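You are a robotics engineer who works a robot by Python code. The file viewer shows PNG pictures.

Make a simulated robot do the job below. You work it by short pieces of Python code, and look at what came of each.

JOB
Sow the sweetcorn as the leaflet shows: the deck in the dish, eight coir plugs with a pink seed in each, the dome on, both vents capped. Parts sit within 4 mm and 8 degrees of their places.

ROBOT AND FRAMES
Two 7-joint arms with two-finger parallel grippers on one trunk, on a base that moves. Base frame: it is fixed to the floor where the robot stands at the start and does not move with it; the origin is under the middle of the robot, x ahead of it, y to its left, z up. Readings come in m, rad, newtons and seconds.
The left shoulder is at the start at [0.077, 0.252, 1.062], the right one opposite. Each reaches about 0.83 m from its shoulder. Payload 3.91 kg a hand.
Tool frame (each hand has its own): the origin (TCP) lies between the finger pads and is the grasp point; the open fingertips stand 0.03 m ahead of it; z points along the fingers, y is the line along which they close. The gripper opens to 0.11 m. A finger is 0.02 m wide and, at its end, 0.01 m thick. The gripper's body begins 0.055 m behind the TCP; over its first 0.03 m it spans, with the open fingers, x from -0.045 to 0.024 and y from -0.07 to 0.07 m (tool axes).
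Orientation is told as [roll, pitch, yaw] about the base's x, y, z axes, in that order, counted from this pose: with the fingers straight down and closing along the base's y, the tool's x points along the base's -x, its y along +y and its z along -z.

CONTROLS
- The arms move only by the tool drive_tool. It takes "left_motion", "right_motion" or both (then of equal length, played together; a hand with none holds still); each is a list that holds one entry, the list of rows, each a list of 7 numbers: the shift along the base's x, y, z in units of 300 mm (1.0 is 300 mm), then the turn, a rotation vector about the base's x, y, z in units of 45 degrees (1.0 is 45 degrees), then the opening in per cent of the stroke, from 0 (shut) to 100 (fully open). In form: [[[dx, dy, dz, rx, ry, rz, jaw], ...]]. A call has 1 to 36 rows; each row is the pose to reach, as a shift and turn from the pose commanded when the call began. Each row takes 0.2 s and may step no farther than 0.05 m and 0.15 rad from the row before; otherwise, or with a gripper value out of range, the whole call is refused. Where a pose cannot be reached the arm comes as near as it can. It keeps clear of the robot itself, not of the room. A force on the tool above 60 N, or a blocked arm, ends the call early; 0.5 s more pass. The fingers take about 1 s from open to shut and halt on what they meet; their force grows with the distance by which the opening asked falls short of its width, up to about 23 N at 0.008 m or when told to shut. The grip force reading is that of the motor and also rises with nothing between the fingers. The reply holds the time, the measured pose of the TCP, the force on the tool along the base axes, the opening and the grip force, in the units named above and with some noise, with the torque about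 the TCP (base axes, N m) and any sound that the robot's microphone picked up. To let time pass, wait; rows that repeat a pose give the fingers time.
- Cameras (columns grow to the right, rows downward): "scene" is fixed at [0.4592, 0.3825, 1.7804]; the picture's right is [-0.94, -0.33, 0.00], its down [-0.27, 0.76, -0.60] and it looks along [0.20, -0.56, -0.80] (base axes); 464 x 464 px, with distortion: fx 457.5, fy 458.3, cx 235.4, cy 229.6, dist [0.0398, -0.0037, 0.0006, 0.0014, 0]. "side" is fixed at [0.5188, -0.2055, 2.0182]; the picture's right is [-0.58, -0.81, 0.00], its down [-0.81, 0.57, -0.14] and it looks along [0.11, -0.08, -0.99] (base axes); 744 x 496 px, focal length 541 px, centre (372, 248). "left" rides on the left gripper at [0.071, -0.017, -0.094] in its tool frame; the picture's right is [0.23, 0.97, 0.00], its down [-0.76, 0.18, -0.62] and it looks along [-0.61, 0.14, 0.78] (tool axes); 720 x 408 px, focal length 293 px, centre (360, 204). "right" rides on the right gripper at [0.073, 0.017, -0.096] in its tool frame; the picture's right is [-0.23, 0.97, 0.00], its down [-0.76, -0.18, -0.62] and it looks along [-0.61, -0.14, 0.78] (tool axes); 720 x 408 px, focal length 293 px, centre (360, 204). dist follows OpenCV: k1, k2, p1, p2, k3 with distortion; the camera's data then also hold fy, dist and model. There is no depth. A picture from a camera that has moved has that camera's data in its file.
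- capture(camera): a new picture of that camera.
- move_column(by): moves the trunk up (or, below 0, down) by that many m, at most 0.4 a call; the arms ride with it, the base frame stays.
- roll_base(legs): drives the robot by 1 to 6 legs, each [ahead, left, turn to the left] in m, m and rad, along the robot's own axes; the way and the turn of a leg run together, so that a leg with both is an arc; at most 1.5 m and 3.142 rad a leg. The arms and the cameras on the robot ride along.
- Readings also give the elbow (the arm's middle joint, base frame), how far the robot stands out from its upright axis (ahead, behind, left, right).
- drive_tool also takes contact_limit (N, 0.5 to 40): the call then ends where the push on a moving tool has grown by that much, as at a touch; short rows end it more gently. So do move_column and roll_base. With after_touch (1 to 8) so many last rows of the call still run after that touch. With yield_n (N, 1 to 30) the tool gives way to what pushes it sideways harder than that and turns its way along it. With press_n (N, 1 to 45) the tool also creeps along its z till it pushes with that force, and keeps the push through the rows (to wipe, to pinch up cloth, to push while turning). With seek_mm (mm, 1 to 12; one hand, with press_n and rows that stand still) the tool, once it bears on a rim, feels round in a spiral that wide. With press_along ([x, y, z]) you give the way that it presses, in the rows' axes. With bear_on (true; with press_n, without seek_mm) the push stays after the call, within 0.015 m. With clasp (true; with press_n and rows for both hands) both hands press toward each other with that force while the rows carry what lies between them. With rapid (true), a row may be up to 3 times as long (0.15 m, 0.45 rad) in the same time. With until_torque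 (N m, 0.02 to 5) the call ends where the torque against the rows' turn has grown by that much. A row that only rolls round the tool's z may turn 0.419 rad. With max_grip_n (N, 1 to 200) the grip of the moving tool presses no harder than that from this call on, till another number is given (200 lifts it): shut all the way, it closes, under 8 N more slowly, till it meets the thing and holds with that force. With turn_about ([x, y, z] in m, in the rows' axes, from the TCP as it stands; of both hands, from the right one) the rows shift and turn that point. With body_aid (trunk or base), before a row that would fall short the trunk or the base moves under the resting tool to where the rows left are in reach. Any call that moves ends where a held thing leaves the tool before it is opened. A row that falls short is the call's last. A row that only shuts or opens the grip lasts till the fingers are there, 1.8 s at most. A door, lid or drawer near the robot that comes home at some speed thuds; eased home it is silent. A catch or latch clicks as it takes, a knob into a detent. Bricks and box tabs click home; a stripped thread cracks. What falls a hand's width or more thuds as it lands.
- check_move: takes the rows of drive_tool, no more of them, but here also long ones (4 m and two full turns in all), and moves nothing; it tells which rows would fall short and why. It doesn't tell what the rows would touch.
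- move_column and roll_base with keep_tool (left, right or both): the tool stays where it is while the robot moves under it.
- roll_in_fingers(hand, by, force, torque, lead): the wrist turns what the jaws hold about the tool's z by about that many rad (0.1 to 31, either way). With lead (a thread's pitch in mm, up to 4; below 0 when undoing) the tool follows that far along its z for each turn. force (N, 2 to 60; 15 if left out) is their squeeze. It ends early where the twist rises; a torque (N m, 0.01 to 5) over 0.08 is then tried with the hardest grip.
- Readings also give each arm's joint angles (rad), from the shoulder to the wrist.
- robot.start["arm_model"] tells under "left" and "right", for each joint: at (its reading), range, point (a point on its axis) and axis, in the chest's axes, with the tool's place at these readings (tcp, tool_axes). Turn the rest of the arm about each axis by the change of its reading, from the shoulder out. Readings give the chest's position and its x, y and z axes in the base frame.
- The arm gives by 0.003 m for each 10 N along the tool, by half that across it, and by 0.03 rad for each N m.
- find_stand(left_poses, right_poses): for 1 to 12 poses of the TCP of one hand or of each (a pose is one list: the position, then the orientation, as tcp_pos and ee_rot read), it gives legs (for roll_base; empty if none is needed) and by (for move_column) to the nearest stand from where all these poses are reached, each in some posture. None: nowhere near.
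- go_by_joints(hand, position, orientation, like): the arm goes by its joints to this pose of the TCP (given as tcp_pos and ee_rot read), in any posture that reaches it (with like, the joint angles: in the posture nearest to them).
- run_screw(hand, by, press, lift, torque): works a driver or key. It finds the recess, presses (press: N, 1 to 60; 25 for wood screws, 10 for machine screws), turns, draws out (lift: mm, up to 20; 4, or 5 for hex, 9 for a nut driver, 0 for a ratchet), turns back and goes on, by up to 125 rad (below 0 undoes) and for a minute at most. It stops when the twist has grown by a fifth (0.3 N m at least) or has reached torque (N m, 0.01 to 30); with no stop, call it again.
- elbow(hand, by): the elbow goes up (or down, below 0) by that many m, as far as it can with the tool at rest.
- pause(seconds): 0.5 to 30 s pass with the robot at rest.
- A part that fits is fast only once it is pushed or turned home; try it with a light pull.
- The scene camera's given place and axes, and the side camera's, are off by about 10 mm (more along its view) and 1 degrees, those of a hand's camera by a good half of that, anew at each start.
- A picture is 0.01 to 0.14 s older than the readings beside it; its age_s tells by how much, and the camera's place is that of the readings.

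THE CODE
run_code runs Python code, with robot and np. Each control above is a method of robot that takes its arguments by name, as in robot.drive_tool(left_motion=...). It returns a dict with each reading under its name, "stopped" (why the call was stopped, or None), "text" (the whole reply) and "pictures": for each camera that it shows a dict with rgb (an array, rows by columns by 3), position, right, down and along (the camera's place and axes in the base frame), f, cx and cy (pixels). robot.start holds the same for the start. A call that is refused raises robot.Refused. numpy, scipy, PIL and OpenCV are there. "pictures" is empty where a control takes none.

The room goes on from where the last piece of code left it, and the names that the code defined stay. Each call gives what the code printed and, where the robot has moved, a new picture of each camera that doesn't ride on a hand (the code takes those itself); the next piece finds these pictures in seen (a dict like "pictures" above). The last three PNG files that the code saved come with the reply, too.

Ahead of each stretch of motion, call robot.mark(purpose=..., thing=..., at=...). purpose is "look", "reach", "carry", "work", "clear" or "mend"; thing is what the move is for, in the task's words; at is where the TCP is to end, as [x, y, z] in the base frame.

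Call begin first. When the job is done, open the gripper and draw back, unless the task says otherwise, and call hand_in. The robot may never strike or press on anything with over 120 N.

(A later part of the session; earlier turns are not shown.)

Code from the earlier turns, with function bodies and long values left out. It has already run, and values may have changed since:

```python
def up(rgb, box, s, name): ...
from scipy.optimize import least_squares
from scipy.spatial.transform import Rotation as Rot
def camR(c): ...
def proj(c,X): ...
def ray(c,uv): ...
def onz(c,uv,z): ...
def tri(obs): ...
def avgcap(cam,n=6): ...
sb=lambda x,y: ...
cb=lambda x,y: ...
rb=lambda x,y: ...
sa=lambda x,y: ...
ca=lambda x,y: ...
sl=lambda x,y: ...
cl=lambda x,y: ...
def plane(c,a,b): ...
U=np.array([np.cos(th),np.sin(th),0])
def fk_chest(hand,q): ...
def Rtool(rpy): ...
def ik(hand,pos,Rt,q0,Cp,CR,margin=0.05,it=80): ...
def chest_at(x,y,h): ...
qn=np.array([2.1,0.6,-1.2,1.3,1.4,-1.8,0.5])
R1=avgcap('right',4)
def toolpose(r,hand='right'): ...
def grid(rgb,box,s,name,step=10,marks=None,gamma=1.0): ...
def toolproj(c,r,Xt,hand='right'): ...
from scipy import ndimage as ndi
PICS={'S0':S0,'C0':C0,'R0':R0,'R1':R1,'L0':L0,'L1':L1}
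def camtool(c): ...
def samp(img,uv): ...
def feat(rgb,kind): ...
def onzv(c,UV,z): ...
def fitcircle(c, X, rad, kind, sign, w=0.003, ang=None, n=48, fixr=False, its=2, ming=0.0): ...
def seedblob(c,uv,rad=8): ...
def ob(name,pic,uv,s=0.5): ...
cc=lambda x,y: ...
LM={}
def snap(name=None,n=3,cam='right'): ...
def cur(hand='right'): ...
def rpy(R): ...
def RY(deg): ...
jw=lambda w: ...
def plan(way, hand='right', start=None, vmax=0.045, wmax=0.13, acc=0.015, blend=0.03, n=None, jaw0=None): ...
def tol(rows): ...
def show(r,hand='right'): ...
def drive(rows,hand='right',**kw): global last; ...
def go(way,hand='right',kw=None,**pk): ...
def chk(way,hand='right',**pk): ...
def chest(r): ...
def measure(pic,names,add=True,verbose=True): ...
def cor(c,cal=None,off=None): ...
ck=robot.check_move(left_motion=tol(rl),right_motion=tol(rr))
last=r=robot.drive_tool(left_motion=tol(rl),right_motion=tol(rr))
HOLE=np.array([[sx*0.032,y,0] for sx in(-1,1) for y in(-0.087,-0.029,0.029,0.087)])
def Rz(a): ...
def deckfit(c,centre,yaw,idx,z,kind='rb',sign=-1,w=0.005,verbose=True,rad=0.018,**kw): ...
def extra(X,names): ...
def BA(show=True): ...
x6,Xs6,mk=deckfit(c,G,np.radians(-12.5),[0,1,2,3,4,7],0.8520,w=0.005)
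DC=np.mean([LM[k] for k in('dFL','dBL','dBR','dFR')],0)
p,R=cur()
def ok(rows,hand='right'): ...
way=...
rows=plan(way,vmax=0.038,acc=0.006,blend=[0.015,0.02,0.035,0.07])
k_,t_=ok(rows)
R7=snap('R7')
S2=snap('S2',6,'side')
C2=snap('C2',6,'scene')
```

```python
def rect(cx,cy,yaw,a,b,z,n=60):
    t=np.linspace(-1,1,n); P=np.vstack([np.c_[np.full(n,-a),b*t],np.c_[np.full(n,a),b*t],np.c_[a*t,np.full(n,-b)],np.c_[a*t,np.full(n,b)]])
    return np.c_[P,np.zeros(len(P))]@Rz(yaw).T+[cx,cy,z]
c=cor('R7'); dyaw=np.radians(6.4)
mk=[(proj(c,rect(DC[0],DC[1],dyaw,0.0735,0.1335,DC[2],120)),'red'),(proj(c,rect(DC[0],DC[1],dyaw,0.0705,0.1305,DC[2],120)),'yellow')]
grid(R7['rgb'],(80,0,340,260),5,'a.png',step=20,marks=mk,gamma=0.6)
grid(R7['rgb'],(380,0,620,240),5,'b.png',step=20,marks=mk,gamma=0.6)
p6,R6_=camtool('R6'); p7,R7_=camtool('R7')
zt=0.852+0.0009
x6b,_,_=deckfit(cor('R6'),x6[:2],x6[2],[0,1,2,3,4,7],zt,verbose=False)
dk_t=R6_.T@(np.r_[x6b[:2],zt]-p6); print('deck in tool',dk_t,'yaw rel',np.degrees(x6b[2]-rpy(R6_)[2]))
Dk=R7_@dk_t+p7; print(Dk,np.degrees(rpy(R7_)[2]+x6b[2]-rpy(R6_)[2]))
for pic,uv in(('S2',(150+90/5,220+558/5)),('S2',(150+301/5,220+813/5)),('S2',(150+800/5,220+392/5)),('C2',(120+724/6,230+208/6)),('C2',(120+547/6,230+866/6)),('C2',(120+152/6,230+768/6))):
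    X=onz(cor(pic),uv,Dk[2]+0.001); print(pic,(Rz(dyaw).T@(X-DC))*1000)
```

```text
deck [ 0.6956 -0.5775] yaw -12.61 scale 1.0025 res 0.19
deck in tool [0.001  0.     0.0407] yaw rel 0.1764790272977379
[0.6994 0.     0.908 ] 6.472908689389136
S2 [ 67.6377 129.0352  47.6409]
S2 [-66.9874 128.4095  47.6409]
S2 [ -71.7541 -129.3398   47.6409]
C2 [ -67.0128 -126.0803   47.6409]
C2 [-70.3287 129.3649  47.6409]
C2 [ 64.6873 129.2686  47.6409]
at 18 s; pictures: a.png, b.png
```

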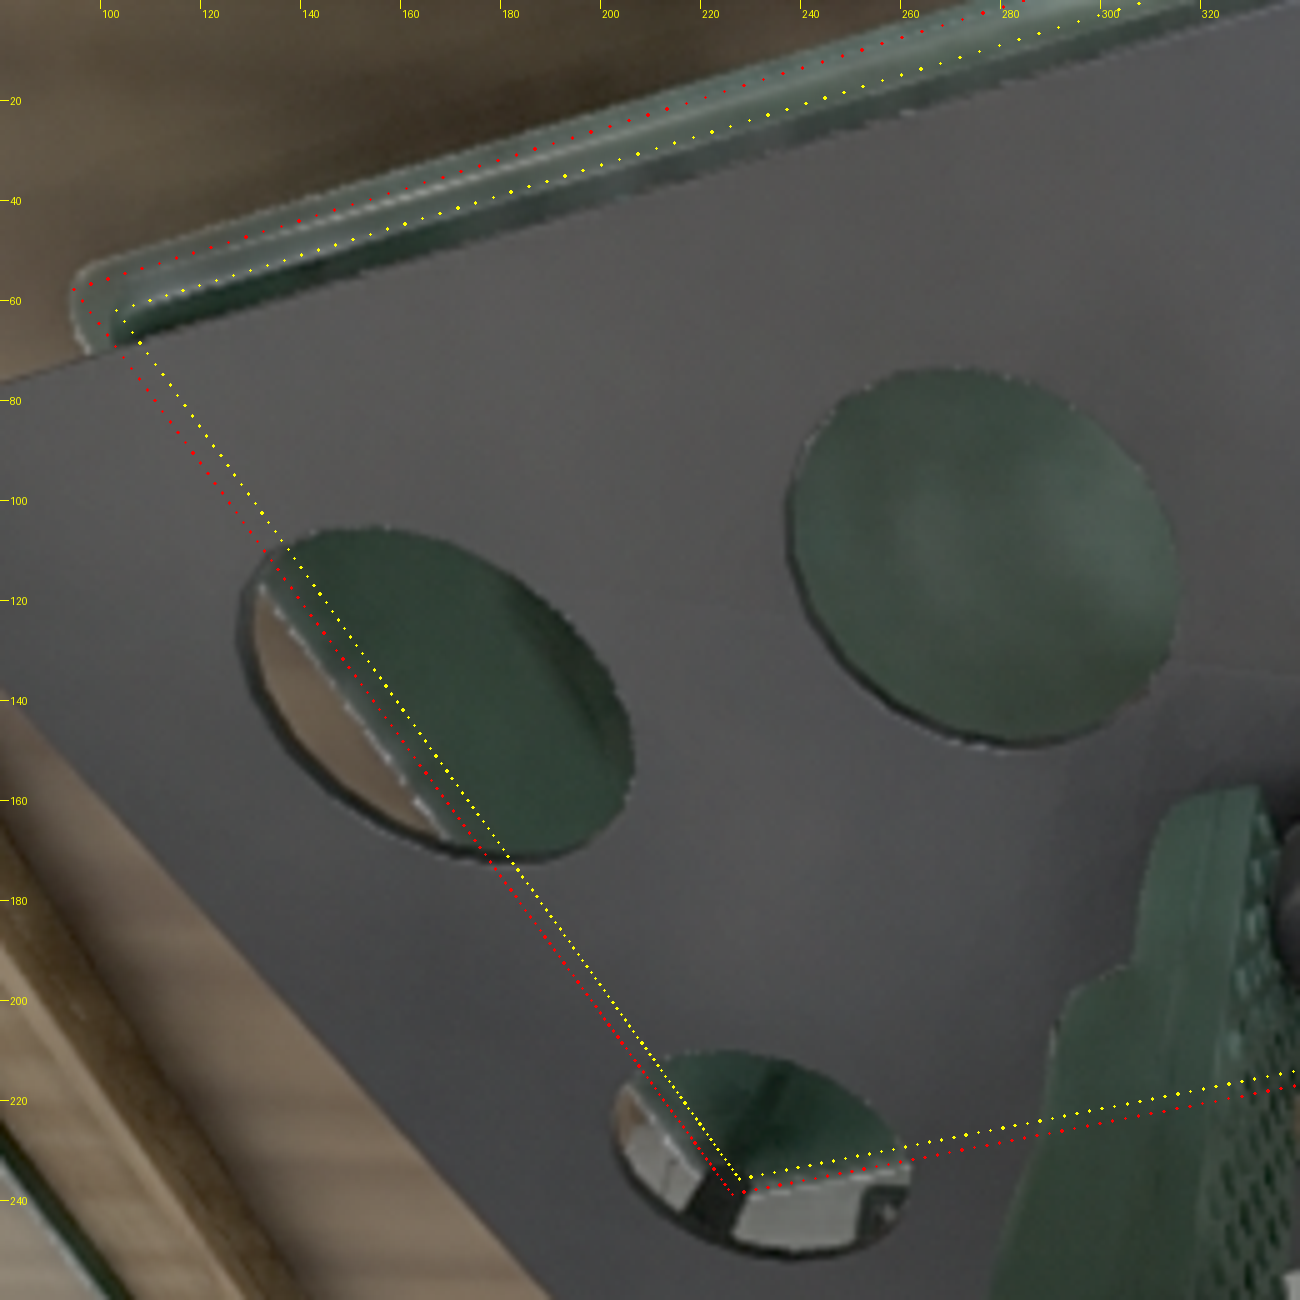

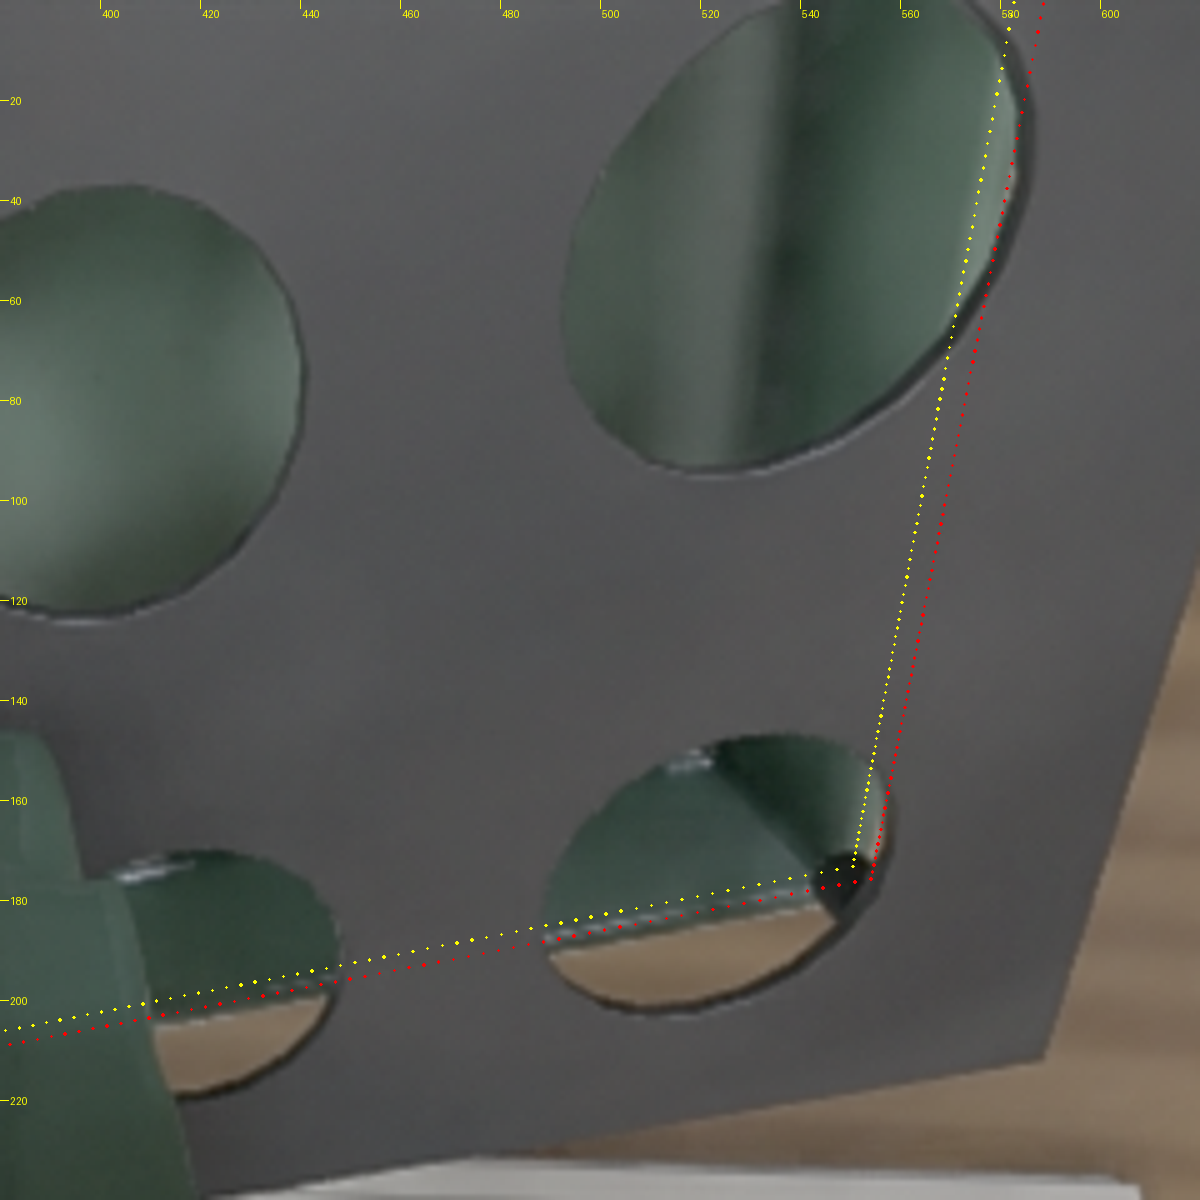

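```python
p,R=cur()
tg=p+[0.001,0.0007,0]; 
robot.mark(purpose='carry',thing='deck',at=[float(tg[0]),float(tg[1]),0.89])
r=go([([tg[0],tg[1],0.93],RY(6.25),0),([tg[0],tg[1],0.88],None,0)],vmax=0.005,acc=0.003,blend=0.005,kw=dict(contact_limit=4))
R8=snap('R8'); grid(R8['rgb'],(0,0,720,408),2,'a.png',step=50,gamma=0.6)
```

```text
t=21.2 stop=stopped in row 12 (right hand): the force on the tool changed by as much as was asked; the commanded pose now lies on the row's line, as far along as the tool got cam-tcp=[0.7008 0.002  0.8981] rpy=[ 0.17 -0.56  6.26] read=[0.7002, 0.003, 0.8995] F=[1.0, 0.0, 0.8] M=[0.18, -0.07, -0.1] w=0.017 g=23.1 q=[2.204, 0.164, -1.571, 1.604, 1.63, -1.576, 1.513] el=[0.6832, -0.3071, 1.0847] chest=[0.2905, -0.097, 1.0727]
   >> right joints allow a turn about the tool's z of: [1.396, -4.363]
   >> stopped in row 12 (right hand): the force on the tool changed by as much as was asked; the commanded pose now lies on the row's line, as far along as the tool got
at 21 s; pictures: scene, side, a.png
```

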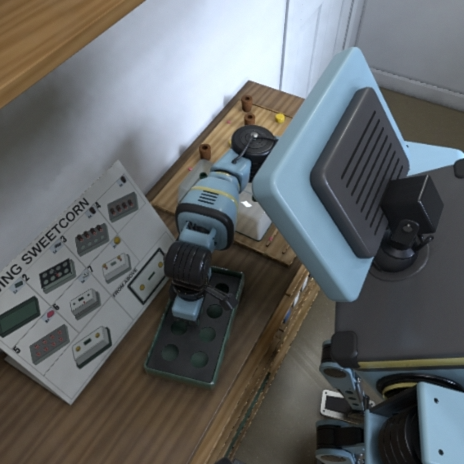

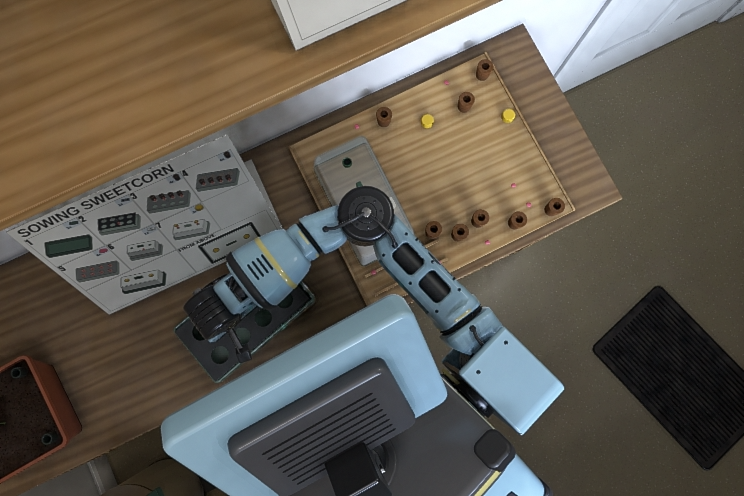

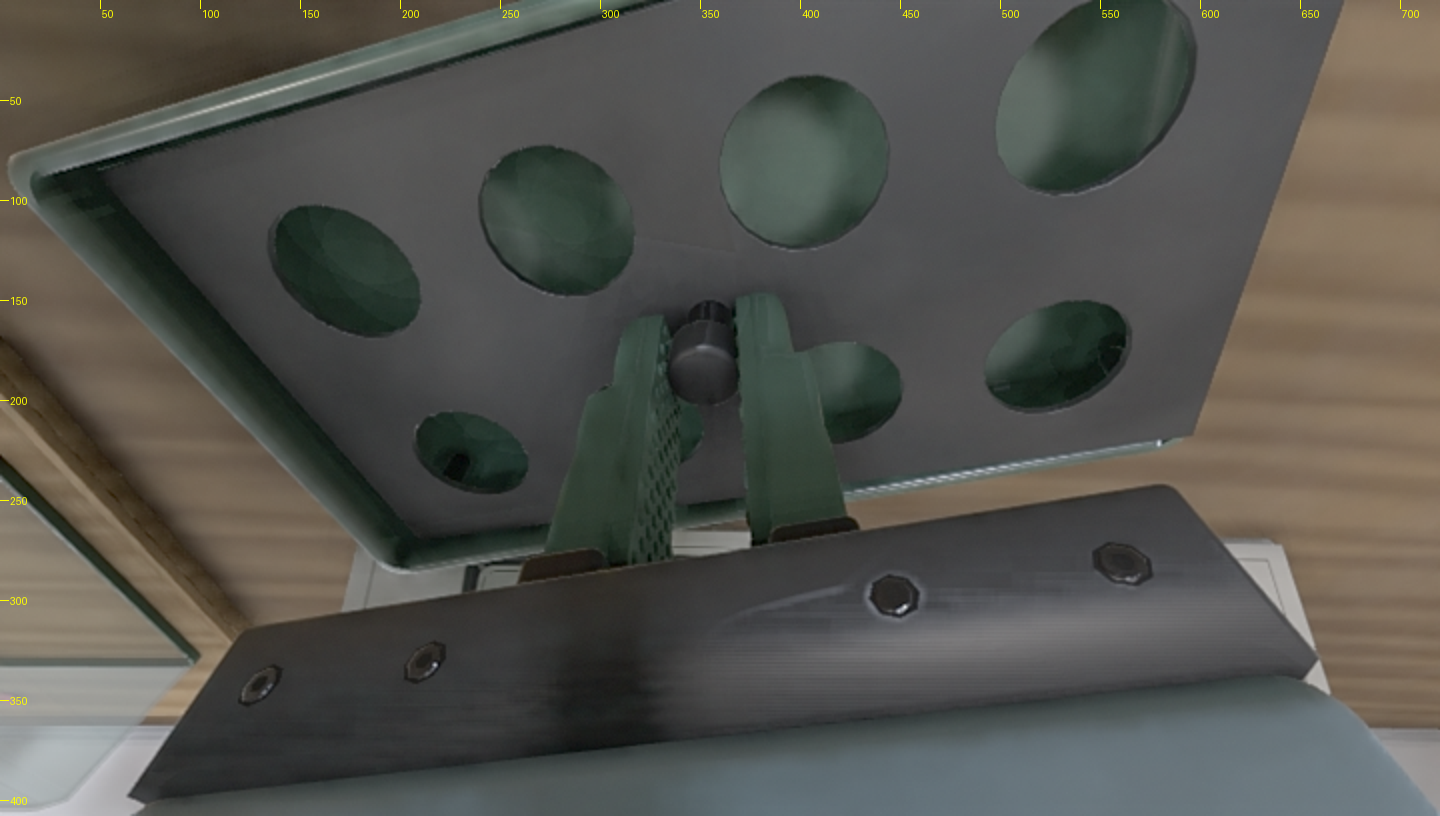

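```python
def edgepts(c,a,b,kind,sign,w=4,n=25):
    # sub-pixel edge near the picture segment a-b; sign: feature rises toward the segment's left normal
    F=ndi.gaussian_filter(feat(c['rgb'],kind),0.5); a=np.array(a,float); b=np.array(b,float); d=(b-a)/np.linalg.norm(b-a); nn=np.array([d[1],-d[0]])
    t=np.linspace(-w,w,41); E=[]
    for s in np.linspace(0,1,n):
        q=a+s*(b-a); g=ndi.gaussian_filter1d(samp(F,q+t[:,None]*nn),2.0,order=1); g=np.abs(g) if sign==0 else sign*g; j=np.argmax(g)
        if 0<j<40: E.append(q+nn*(t[j]+(t[1]-t[0])*0.5*(g[j-1]-g[j+1])/(g[j-1]-2*g[j]+g[j+1]-1e-9)))
    return np.array(E)
def loc(c,E,z,cen=None,yaw=None):
    return (onzv(c,E,z)-(DC if cen is None else cen))@Rz(dyaw if yaw is None else yaw)*1000
c6=cor('R6')
for nm,a,b in (('near',(45,88),(320,6)),('right',(45,97),(170,240)),('left',(650,10),(592,200)),('far',(440,237),(580,214))):
    E=edgepts(c6,a,b,'rb',0); L=loc(c6,E,0.8529+0.0012,np.r_[x6b[:2],0],x6b[2]); print('deck',nm,L[[0,-1],:2].round(1).tolist(),np.median(L,0)[:2].round(1))
c8=cor('R8'); zr=0.8635
for nm,a,b,k in (('near outer',(20,73),(235,5),'gr'),('right outer',(20,110),(175,267),'rb'),('far outer',(430,249),(570,226),'rb'),('deck left',(668,10),(600,210),'rb')):
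    E=edgepts(c8,a,b,k,0); L=loc(c8,E,zr); print(nm,L[[0,-1],:2].round(1).tolist(),np.median(L,0)[:2].round(1))
hp=[]
for i,uv in ((0,(172,135)),(1,(278,110)),(2,(402,81)),(3,(548,47)),(4,(236,226)),(7,(529,178))):
    f=fitcircle(c8,onz(c8,uv,0.858),0.018,'gr',-1,w=0.004,its=3); hp.append((i,f['uv'])); print(i,f['r'],f['mad'])
def res(q): 
    Rr=Rot.from_euler('xyz',q[3:]).as_matrix(); return (proj(c8,1.0025*HOLE[[i for i,u in hp]]@Rr.T+q[:3])-np.array([u for i,u in hp])).ravel()
s=least_squares(res,[0.7,0,0.858,0,0,0.11],x_scale=0.001); print(s.x[:3],np.degrees(s.x[3:]),s.fun.round(1),(s.x[:3]-DC)@Rz(dyaw)*1000)
S3=snap('S3',6,'side'); C3=snap('C3',6,'scene')
grid(S3['rgb'],(160,260,330,400),7,'b.png',step=20,gamma=0.6)
grid(C3['rgb'],(130,250,260,400),7,'c.png',step=20,gamma=0.6)
```

```text
deck near [[-68.1, -123.9], [-68.2, 4.0]] [-68.1 -55.2]
deck right [[-64.3, -128.2], [28.1, -128.1]] [ -26.1 -128.1]
deck left [[-36.2, 128.2], [58.7, 128.1]] [  1.7 128.2]
deck far [[67.9, 39.9], [68.1, 123.3]] [68.  82.9]
near outer [[-74.9, -121.2], [-74.8, -24.3]] [-74.9 -69.9]
right outer [[-63.0, -135.0], [48.1, -135.3]] [ -18.9 -135.2]
far outer [[73.7, 33.4], [74.2, 118.3]] [73.9 77.1]
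deck left [[-36.3, 131.9], [63.6, 131.9]] [  2.8 131.9]
0 0.016586382418273194 0.0006075737899673261
1 0.017627102211401034 0.00024695389733787355
2 0.018214701408138665 0.00016366355847908208
3 0.01868346670156489 0.00015368129491162737
4 0.01696063007295339 0.0003445293290732024
7 0.018825103624009562 0.00040782647173301205
[0.7    0.0029 0.8583] [ 2.8617 -0.6975  6.4878] [ 0.2  0.2  0.  -0.1  0.   0.3  0.  -0.2 -0.4 -0.2 -0.  -0. ] [-0.0993  2.0429 -3.0878]
at 21 s; pictures: b.png, c.png
```

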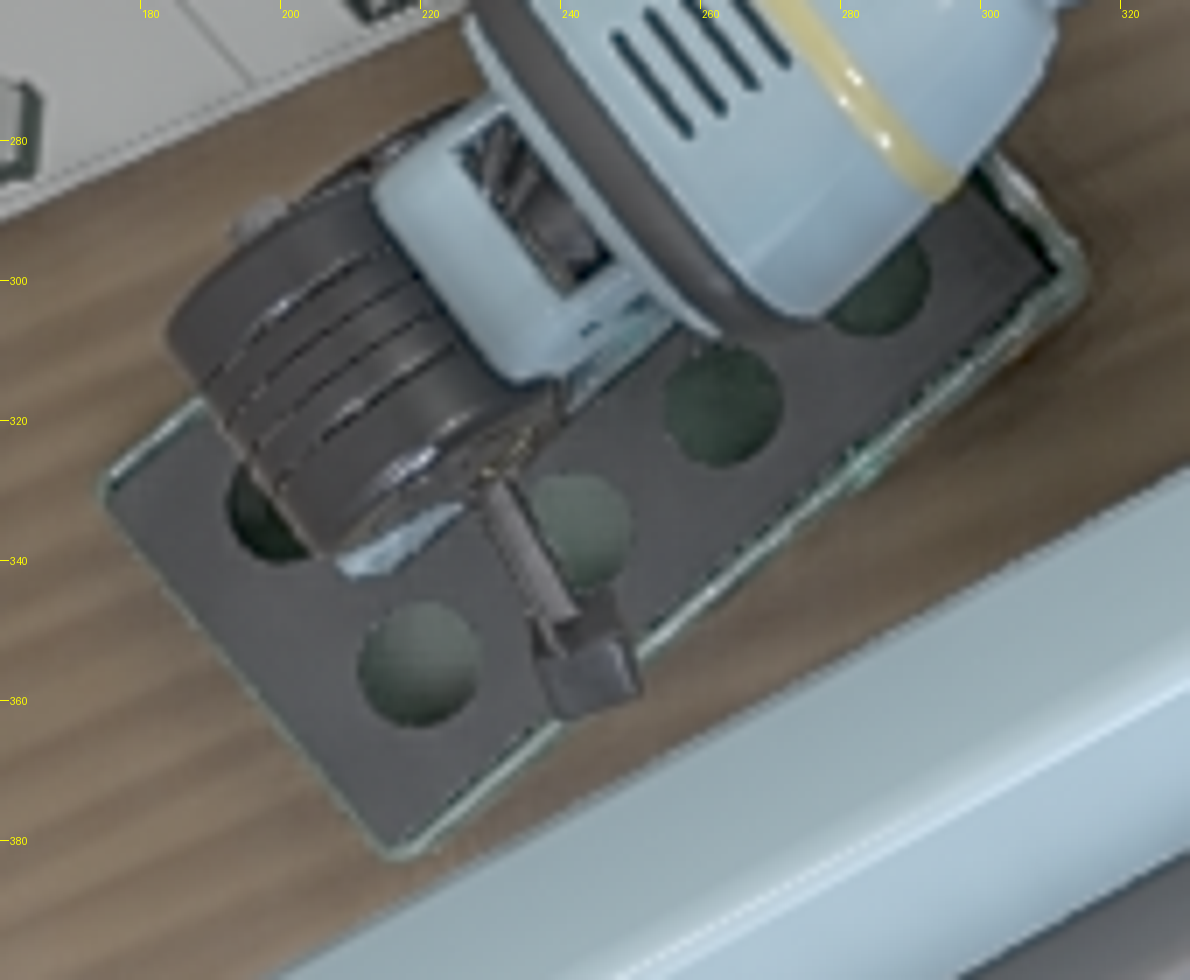

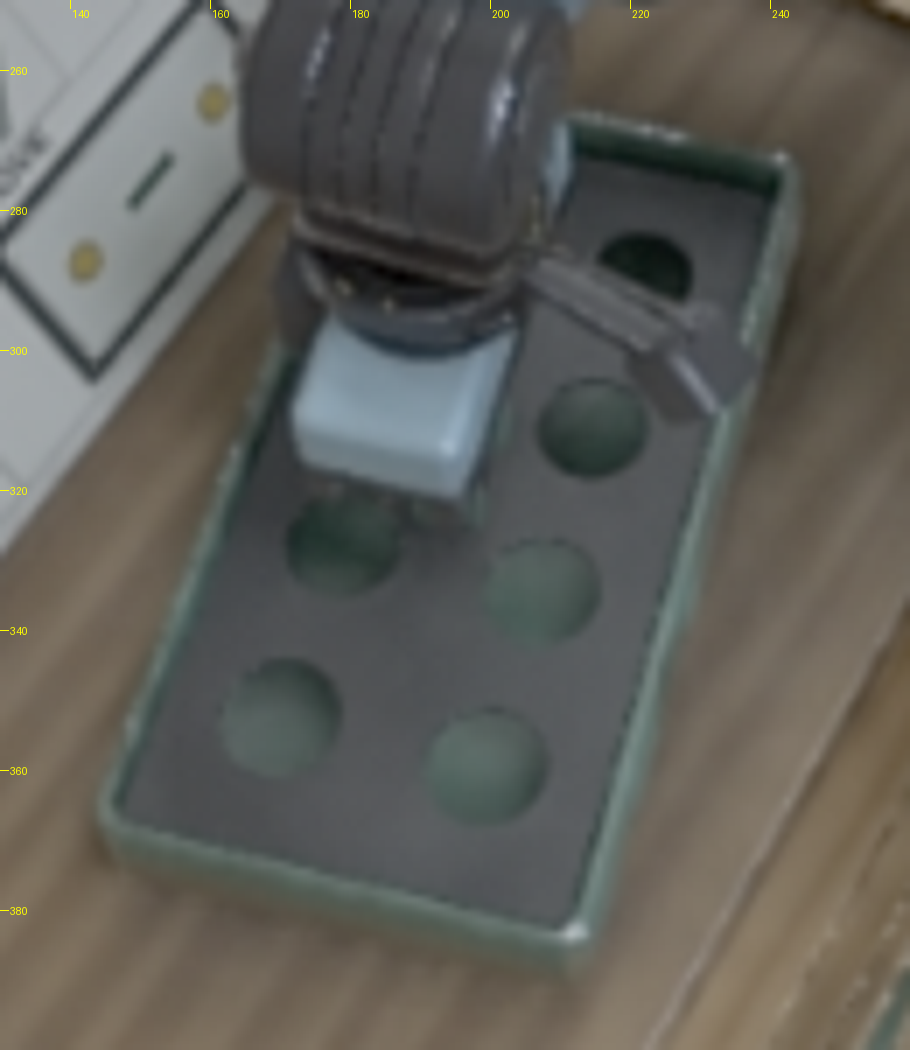

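```python
d=Rz(dyaw)@np.array([-0.0004,-0.003,0])
robot.mark(purpose='carry',thing='deck',at=[0.7007,-0.001,0.891])
rows=[[*(d*f/0.3+[0,0,z/0.3]),0,0,0,0] for f,z in ((0.5,0.0005),(1,0.0005),(1,0),(1,-0.002),(1,-0.004),(1,-0.006),(1,-0.008),(1,-0.010),(1,-0.012))]
r=drive(rows,contact_limit=4)
R9=snap('R9'); grid(R9['rgb'],(0,0,720,408),2,'a.png',step=50,gamma=0.6)
def deckpose(c,guess,idx,kind='gr',sign=-1):
    hp=[]
    for i in idx:
        X=Rot.from_euler('xyz',guess[3:]).as_matrix()@HOLE[i]+guess[:3]
        f=fitcircle(c,X,0.018,kind,sign,w=0.005,its=3); hp.append(f['uv'])
    res=lambda q:(proj(c,1.0025*HOLE[idx]@Rot.from_euler('xyz',q[3:]).as_matrix().T+q[:3])-np.array(hp)).ravel()
    s=least_squares(res,guess,x_scale=0.001,loss='soft_l1',f_scale=0.3); print('deck',s.x[:3],np.degrees(s.x[3:]).round(2),s.fun.round(1)); return s.x
p,R=cur(); q9=deckpose(cor('R9'),np.r_[p+[-0.001,0,-0.0407],0,0,dyaw],[0,1,2,3,4,7])
```

```text
t=23.5 stop=stopped in row 9 (right hand): the force on the tool changed by as much as was asked; the commanded pose now lies on the row's line, as far along as the tool got cam-tcp=[ 0.7003 -0.0014  0.8909] rpy=[-0.31 -0.48  6.26] read=[0.7007, 0.0002, 0.8927] F=[0.2, -0.4, 0.4] M=[-0.1, 0.02, -0.04] w=0.0163 g=23.2 q=[2.194, 0.168, -1.578, 1.613, 1.62, -1.576, 1.515] el=[0.6828, -0.3049, 1.0787] chest=[0.2906, -0.0969, 1.0728]
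   >> right joints allow a turn about the tool's z of: [1.396, -4.363]
   >> stopped in row 9 (right hand): the force on the tool changed by as much as was asked; the commanded pose now lies on the row's line, as far along as the tool got
deck [ 0.6996 -0.0017  0.8513] [-0.07 -1.12  5.92] [ 0.  -0.1  0.1  0.1 -0.1  0.1  0.2 -0.3  0.   0.1 -0.4  0.1]
at 23 s; pictures: scene, side, a.png
```

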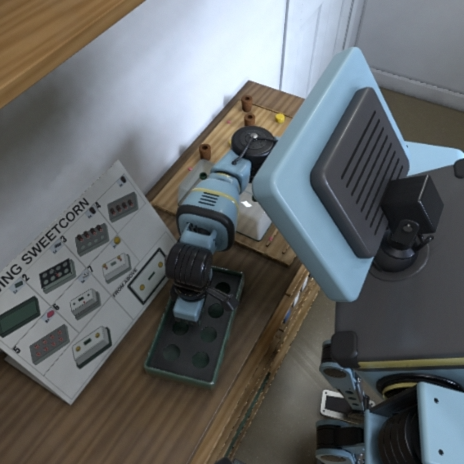

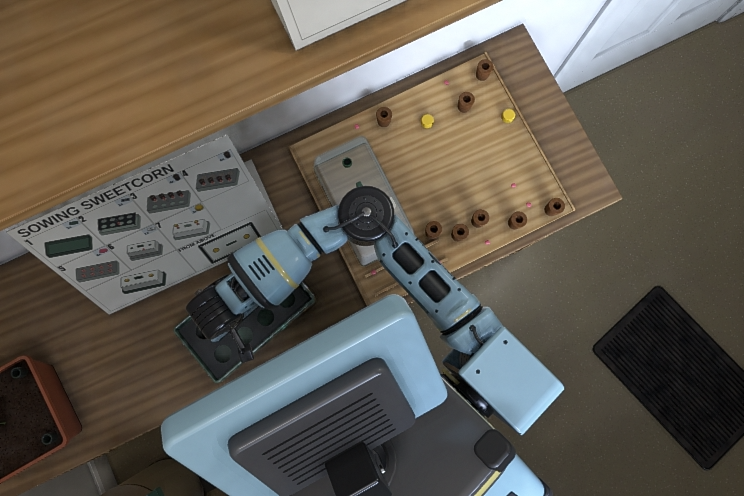

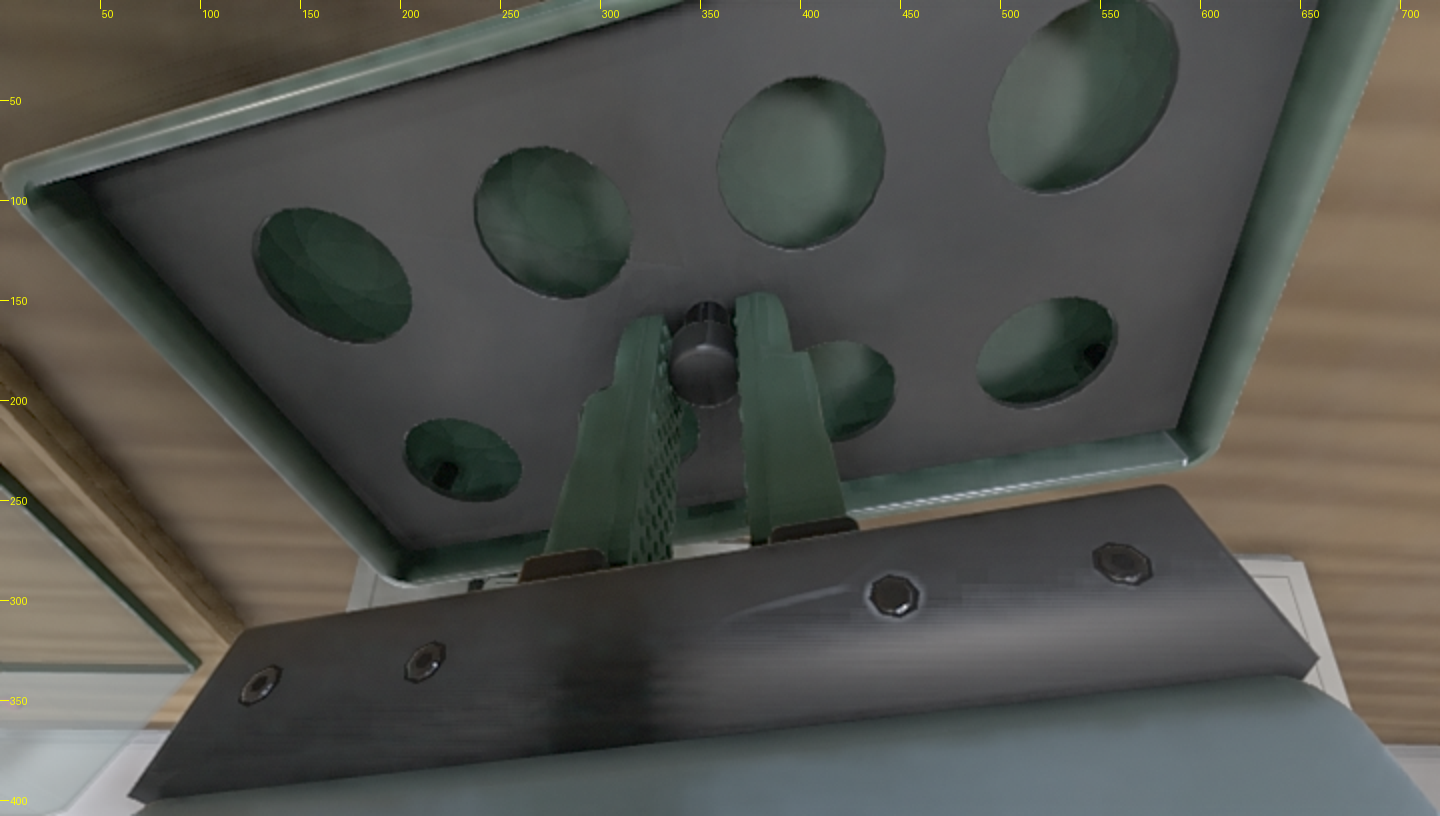

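```python
for pic,k in(('R2','p2'),('R1','p1'),('R0','p7'),('R0','p6')):
    c=cor(pic); X=LM[k]; az=np.degrees(np.arctan2(*(X-c['position'])[[1,0]]))
    f=fitcircle(c,X,0.017,'rg',-1,w=0.004,ang=(az-80,az+80),n=30); print(pic,k,'top',f['X']-X,f['r'],f['mad'])
    f=fitcircle(c,np.r_[X[:2],0.8235],0.014,'loglum',1,w=0.005,ang=(az+100,az+260),n=30); print(pic,k,'bottom',f['X']-X,f['r'],f['mad'])
for k in ['p1','p2','p3','s1','s2','tabBR','tr1','tr2']: print(k,LM[k],LM[k]@U)
for uv in [(556,92),(650,50),(740,12)]:
    X=onz(cor('S0'),uv,0.0); print('wall/floor',X,X@U)
def RP(yaw,tilt=0.): return Rtool([0,-np.radians(tilt),np.radians(yaw)])
TIP=0.031
def tcp_for(tip,R): return np.array(tip,float)-R[:,2]*TIP
cp,cr=chest(last)
for k,yw,tl in(('p1',-10,12),('p2',-15,8),('p3',-25,15),('s1',-10,12),('s2',-15,12)):
    for dz in(-0.01,0.04,0.13):
        R=RP(yw,tl); q,e,pp=ik('right',tcp_for(LM[k]+[0,0,dz],R),R,qn,cp,cr,margin=0.05); print(k,dz,round(e*1000,1),q.round(2),'wrist u',(pp[5]@U).round(3))
grid(R1['rgb'],(0,40,300,260),4,'a.png',step=20)
```

```text
R2 p2 top [-0.0026  0.0017  0.    ] 0.01662610005892234 0.0006078320336793397
R2 p2 bottom [ 0.0009 -0.0009 -0.0438] 0.014444053487152171 0.00017755255193959481
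R1 p1 top [-0.0002  0.0002  0.    ] 0.016827113700110148 0.00027062453822813623
R1 p1 bottom [ 0.0018  0.0005 -0.0439] 0.014454943647339716 0.00016891616774014542
R0 p7 top [ 0.0019 -0.0007  0.    ] 0.015028724353175609 0.0006213661060014758
R0 p7 bottom [ 0.0017 -0.0009 -0.0438] 0.014537102826980583 0.00016298714619845944
R0 p6 top [ 0.0012 -0.0002  0.    ] 0.015527434198499074 0.000302670074855434
R0 p6 bottom [ 0.0023 -0.0005 -0.0438] 0.014751123974264728 0.00018329071966388753
p1 [ 0.8905 -0.4967  0.8674] 0.9632475586010383
p2 [ 0.8133 -0.6672  0.8673] 0.9168276970072134
p3 [ 0.8519 -0.7482  0.8673] 0.9688565855595734
s1 [ 0.9155 -0.438   0.8264] 0.977617446037067
s2 [ 0.883  -0.6685  0.8263] 0.9856355311115113
tabBR [ 0.8998 -0.9099  0.8152] 1.044152411822493
tr1 [ 0.9652 -0.2843  0.8265] 0.9999226750091863
tr2 [ 0.8901 -0.786   0.8265] 1.0130322257031361
wall/floor [ 0.8561 -1.314   0.    ] 1.0712388363313423
wall/floor [ 0.7804 -1.7251  0.    ] 1.0680581486874046
wall/floor [ 0.699  -2.1208  0.    ] 1.0567004464183058
p1 -0.01 0.0 [ 1.87  1.15 -1.17  1.47  1.32 -1.55  0.64] wrist u 0.917
p1 0.04 0.0 [ 1.97  1.13 -1.14  1.46  1.34 -1.66  0.62] wrist u 0.917
p1 0.13 0.0 [ 2.16  1.07 -1.12  1.36  1.35 -1.86  0.58] wrist u 0.917
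p2 -0.01 0.2 [ 1.81  1.46 -1.15  1.36  1.47 -1.52  0.34] wrist u 0.886
p2 0.04 0.1 [ 1.91  1.44 -1.11  1.34  1.44 -1.67  0.32] wrist u 0.886
p2 0.13 0.1 [ 2.14  1.34 -1.05  1.23  1.34 -1.92  0.27] wrist u 0.886
p3 -0.01 0.1 [ 1.85  1.36 -1.14  1.01  1.38 -1.41  0.26] wrist u 0.914
p3 0.04 0.0 [ 1.96  1.34 -1.1   0.99  1.31 -1.54  0.23] wrist u 0.914
p3 0.13 0.0 [ 2.21  1.24 -1.05  0.86  1.14 -1.76  0.14] wrist u 0.914
s1 -0.01 0.0 [ 1.84  1.   -1.21  1.41  1.25 -1.5   0.73] wrist u 0.932
s1 0.04 0.1 [ 1.92  1.   -1.19  1.42  1.28 -1.6   0.72] wrist u 0.932
s1 0.13 0.1 [ 2.09  0.96 -1.16  1.35  1.32 -1.78  0.69] wrist u 0.932
s2 -0.01 0.1 [ 1.79  1.25 -1.16  1.08  1.39 -1.39  0.25] wrist u 0.94
s2 0.04 0.1 [ 1.89  1.25 -1.14  1.08  1.36 -1.51  0.24] wrist u 0.94
s2 0.13 0.1 [ 2.11  1.2  -1.11  1.01  1.28 -1.72  0.19] wrist u 0.94
at 23 s; pictures: a.png
```

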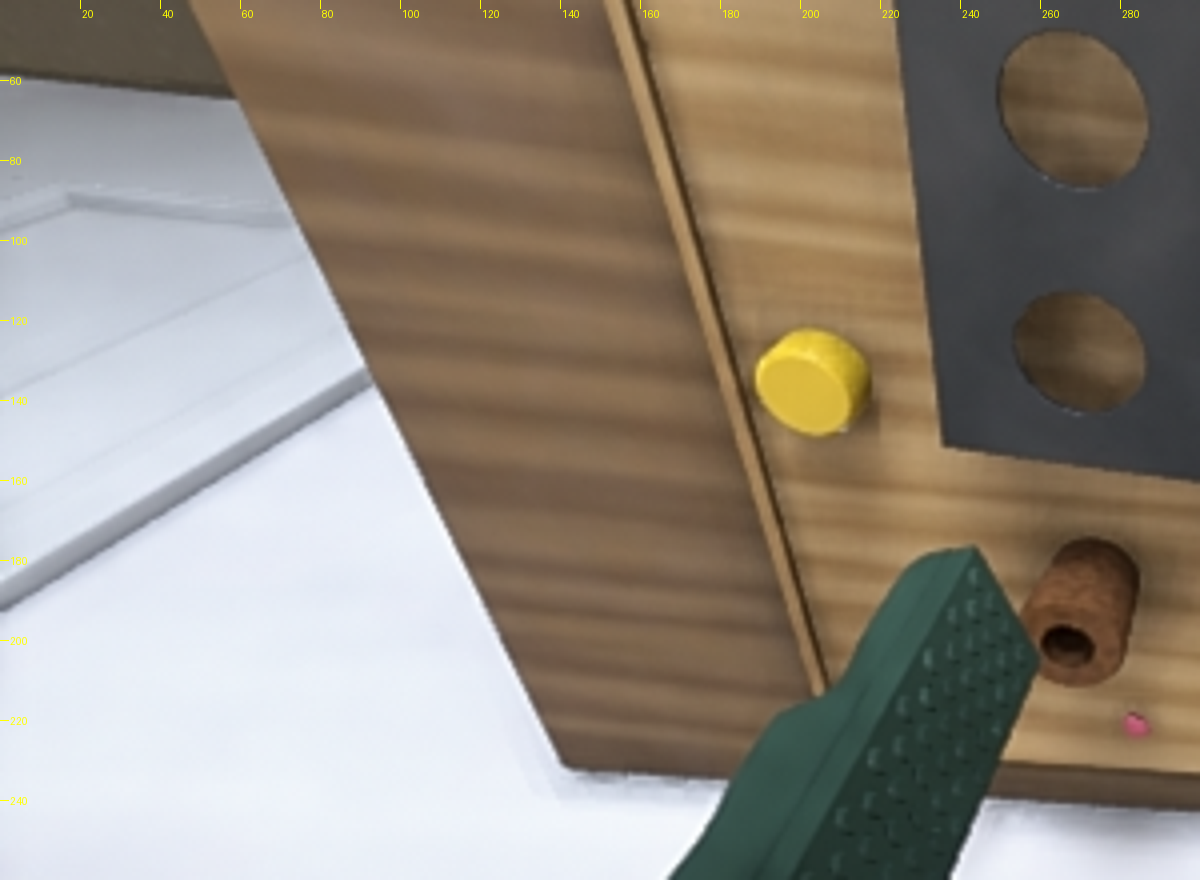

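```python
p,R=cur()
robot.mark(purpose='clear',thing='deck',at=[float(p[0]),float(p[1]),0.99])
r=drive([[0,0,0,0,0,0,jw(0.034)]])
Rg=RP(-10,12); hv=tcp_for(LM['p1']+[0,0,0.032],Rg)
way=[([p[0],p[1],0.995],None,jw(0.04)),([0.76,-0.27,1.005],RP(-2,6),jw(0.05)),([hv[0]-0.01,hv[1]+0.02,0.995],Rg,jw(0.054)),(hv,Rg,jw(0.054))]
rows=plan(way,vmax=0.042,acc=0.008,blend=[0.06,0.1,0.04]); k_,t_=ok(rows); print(len(rows),t_); assert k_
robot.mark(purpose='reach',thing='coir plug',at=[float(a) for a in tcp_for(LM['p1']+[0,0,-0.010],Rg)])
r=drive(rows)
snap('A1'); o,mk=measure('A1',['p1','s1'],add=False)
grid(PICS['A1']['rgb'],(0,0,720,408),2,'a.png',step=50,marks=mk,gamma=0.8)
```

```text
t=24.0 stop=None cam-tcp=[ 0.7002 -0.0014  0.8909] rpy=[-0.3  -0.47  6.26] read=[0.7006, 0.0002, 0.8926] F=[-0.2, 0.0, -0.5] M=[-0.02, 0.02, 0.01] w=0.034 g=0.0 q=[2.194, 0.168, -1.578, 1.613, 1.62, -1.576, 1.515] el=[0.6828, -0.3049, 1.0787] chest=[0.2906, -0.0969, 1.0728]
   >> right joints allow a turn about the tool's z of: [1.396, -4.363]
21 every row is in reach
t=28.7 stop=None cam-tcp=[ 0.8843 -0.4958  0.9308] rpy=[  0.23 -11.9   -9.87] read=[0.883, -0.4934, 0.93] F=[-0.1, 0.3, 0.4] M=[0.02, 0.01, -0.02] w=0.054 g=0.0 q=[2.187, 1.166, -1.484, 1.466, 1.456, -1.541, 0.648] el=[0.5599, -0.6029, 1.0733] chest=[0.2921, -0.0974, 1.0735]
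   >> right joints allow a turn about the tool's z of: [2.269, -3.665]
p1 [ 0.8914 -0.4979  0.8674] d(mm) [ 0.9 -1.2] r 8.56 mad 0.07 36
s1 [ 0.9164 -0.4394  0.8264] d(mm) [ 1.  -1.4] r 0 mad 0 0
at 29 s; pictures: scene, side, a.png
```

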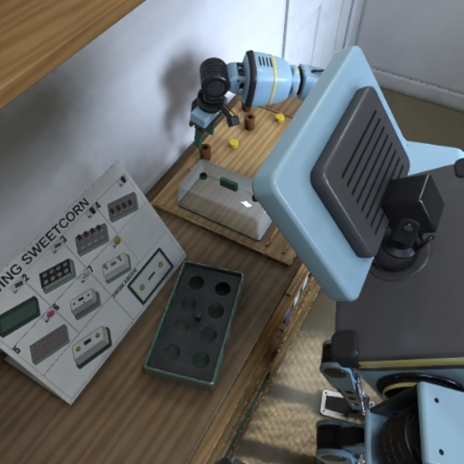

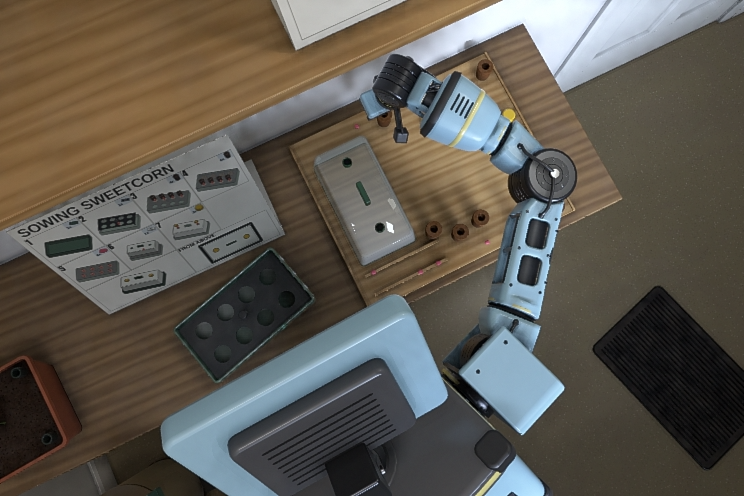

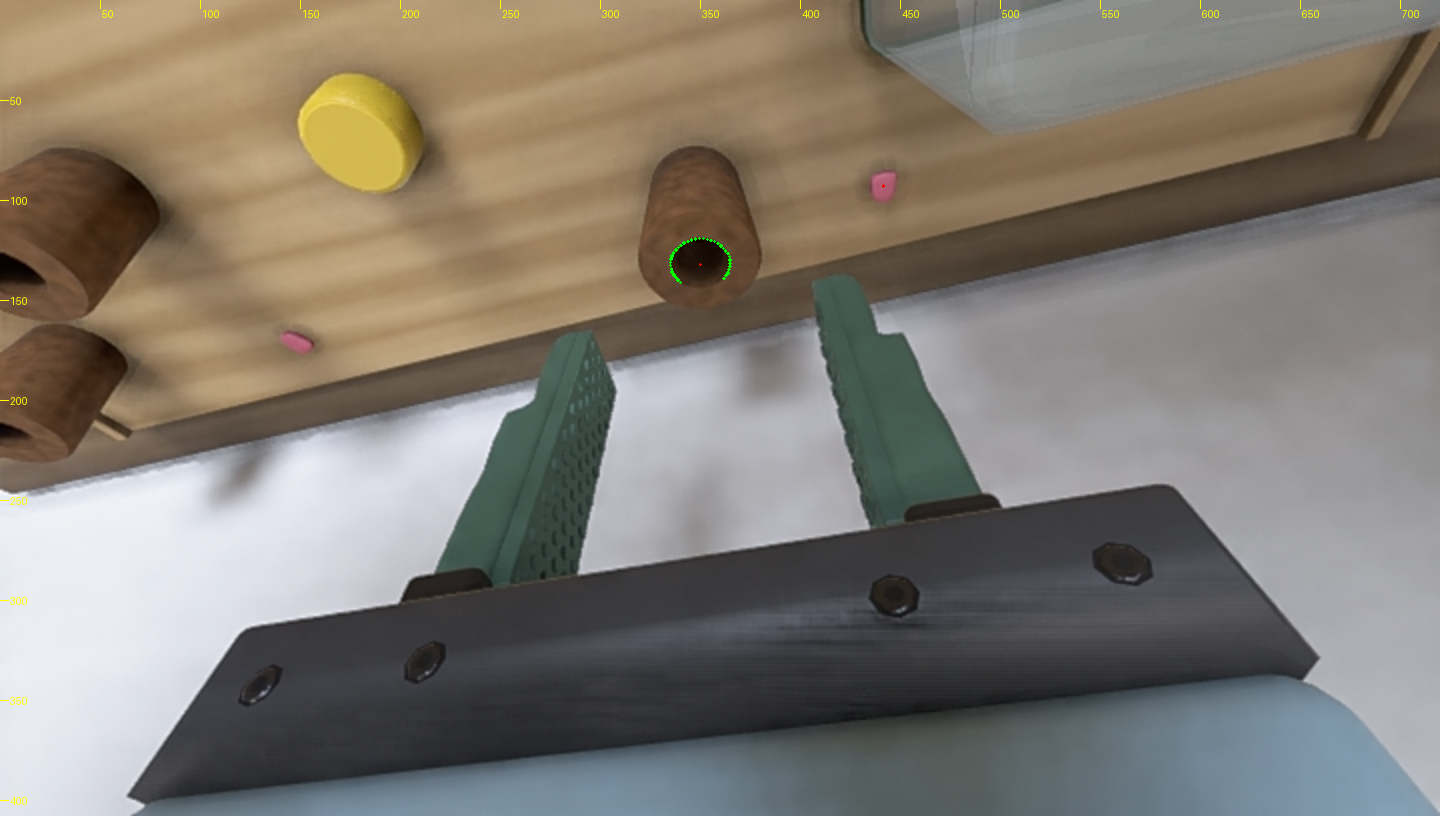

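```python
def grasp_plug(X,R,depth=0.010,force=12):
    tg=tcp_for(np.array(X)+[0,0,-depth]+R[:,2]*[1,1,0]*0.006,R)
    robot.mark(purpose='reach',thing='coir plug',at=[float(a) for a in tg])
    rows=plan([(tg,R,jw(0.046))],vmax=0.014,acc=0.005)
    rows+=[rows[-1][:],rows[-1][:6]+[0]]
    return drive(rows,max_grip_n=force)
def inhand(name,ztop):
    snap(name); c=cor(name); p,R=camtool(name)
    X=p+R[:,2]*(TIP-0.010); X[2]=ztop
    f=fitcircle(c,X,0.0085,'loglum',1,w=0.005,ming=0.5,its=3); az=np.degrees(np.arctan2(*(X-c['position'])[[1,0]]))
    Xt=R.T@(f['X']-p); print('plug top',f['X'],'r',round(f['r']*1000,2),'mad',round(f['mad']*1000,2),'tool',(Xt*1000).round(1))
    return Xt,[(f['E'],'lime'),(f['uv'],'red')]
r=grasp_plug(o['p1']['X'],Rg)
PT,mk=inhand('A2',LM['p1'][2]); grid(PICS['A2']['rgb'],(240,60,480,280),5,'a.png',step=20,marks=mk,gamma=0.7)
```

```text
t=30.9 stop=None cam-tcp=[ 0.886  -0.495   0.8887] rpy=[ -0.12 -12.12 -10.33] read=[0.8864, -0.4956, 0.8882] F=[1.7, -0.2, 0.4] M=[-0.01, 0.03, 0.03] w=0.035 g=8.0 q=[2.103, 1.168, -1.494, 1.47, 1.421, -1.452, 0.665] el=[0.5606, -0.6032, 1.0594] chest=[0.2921, -0.0975, 1.0735]
   >> right joints allow a turn about the tool's z of: [2.269, -3.665]
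plug top [ 0.8907 -0.4962  0.8674] r 8.69 mad 0.07 tool [-0.3 -0.2 21.9]
at 31 s; pictures: scene, side, a.png
```

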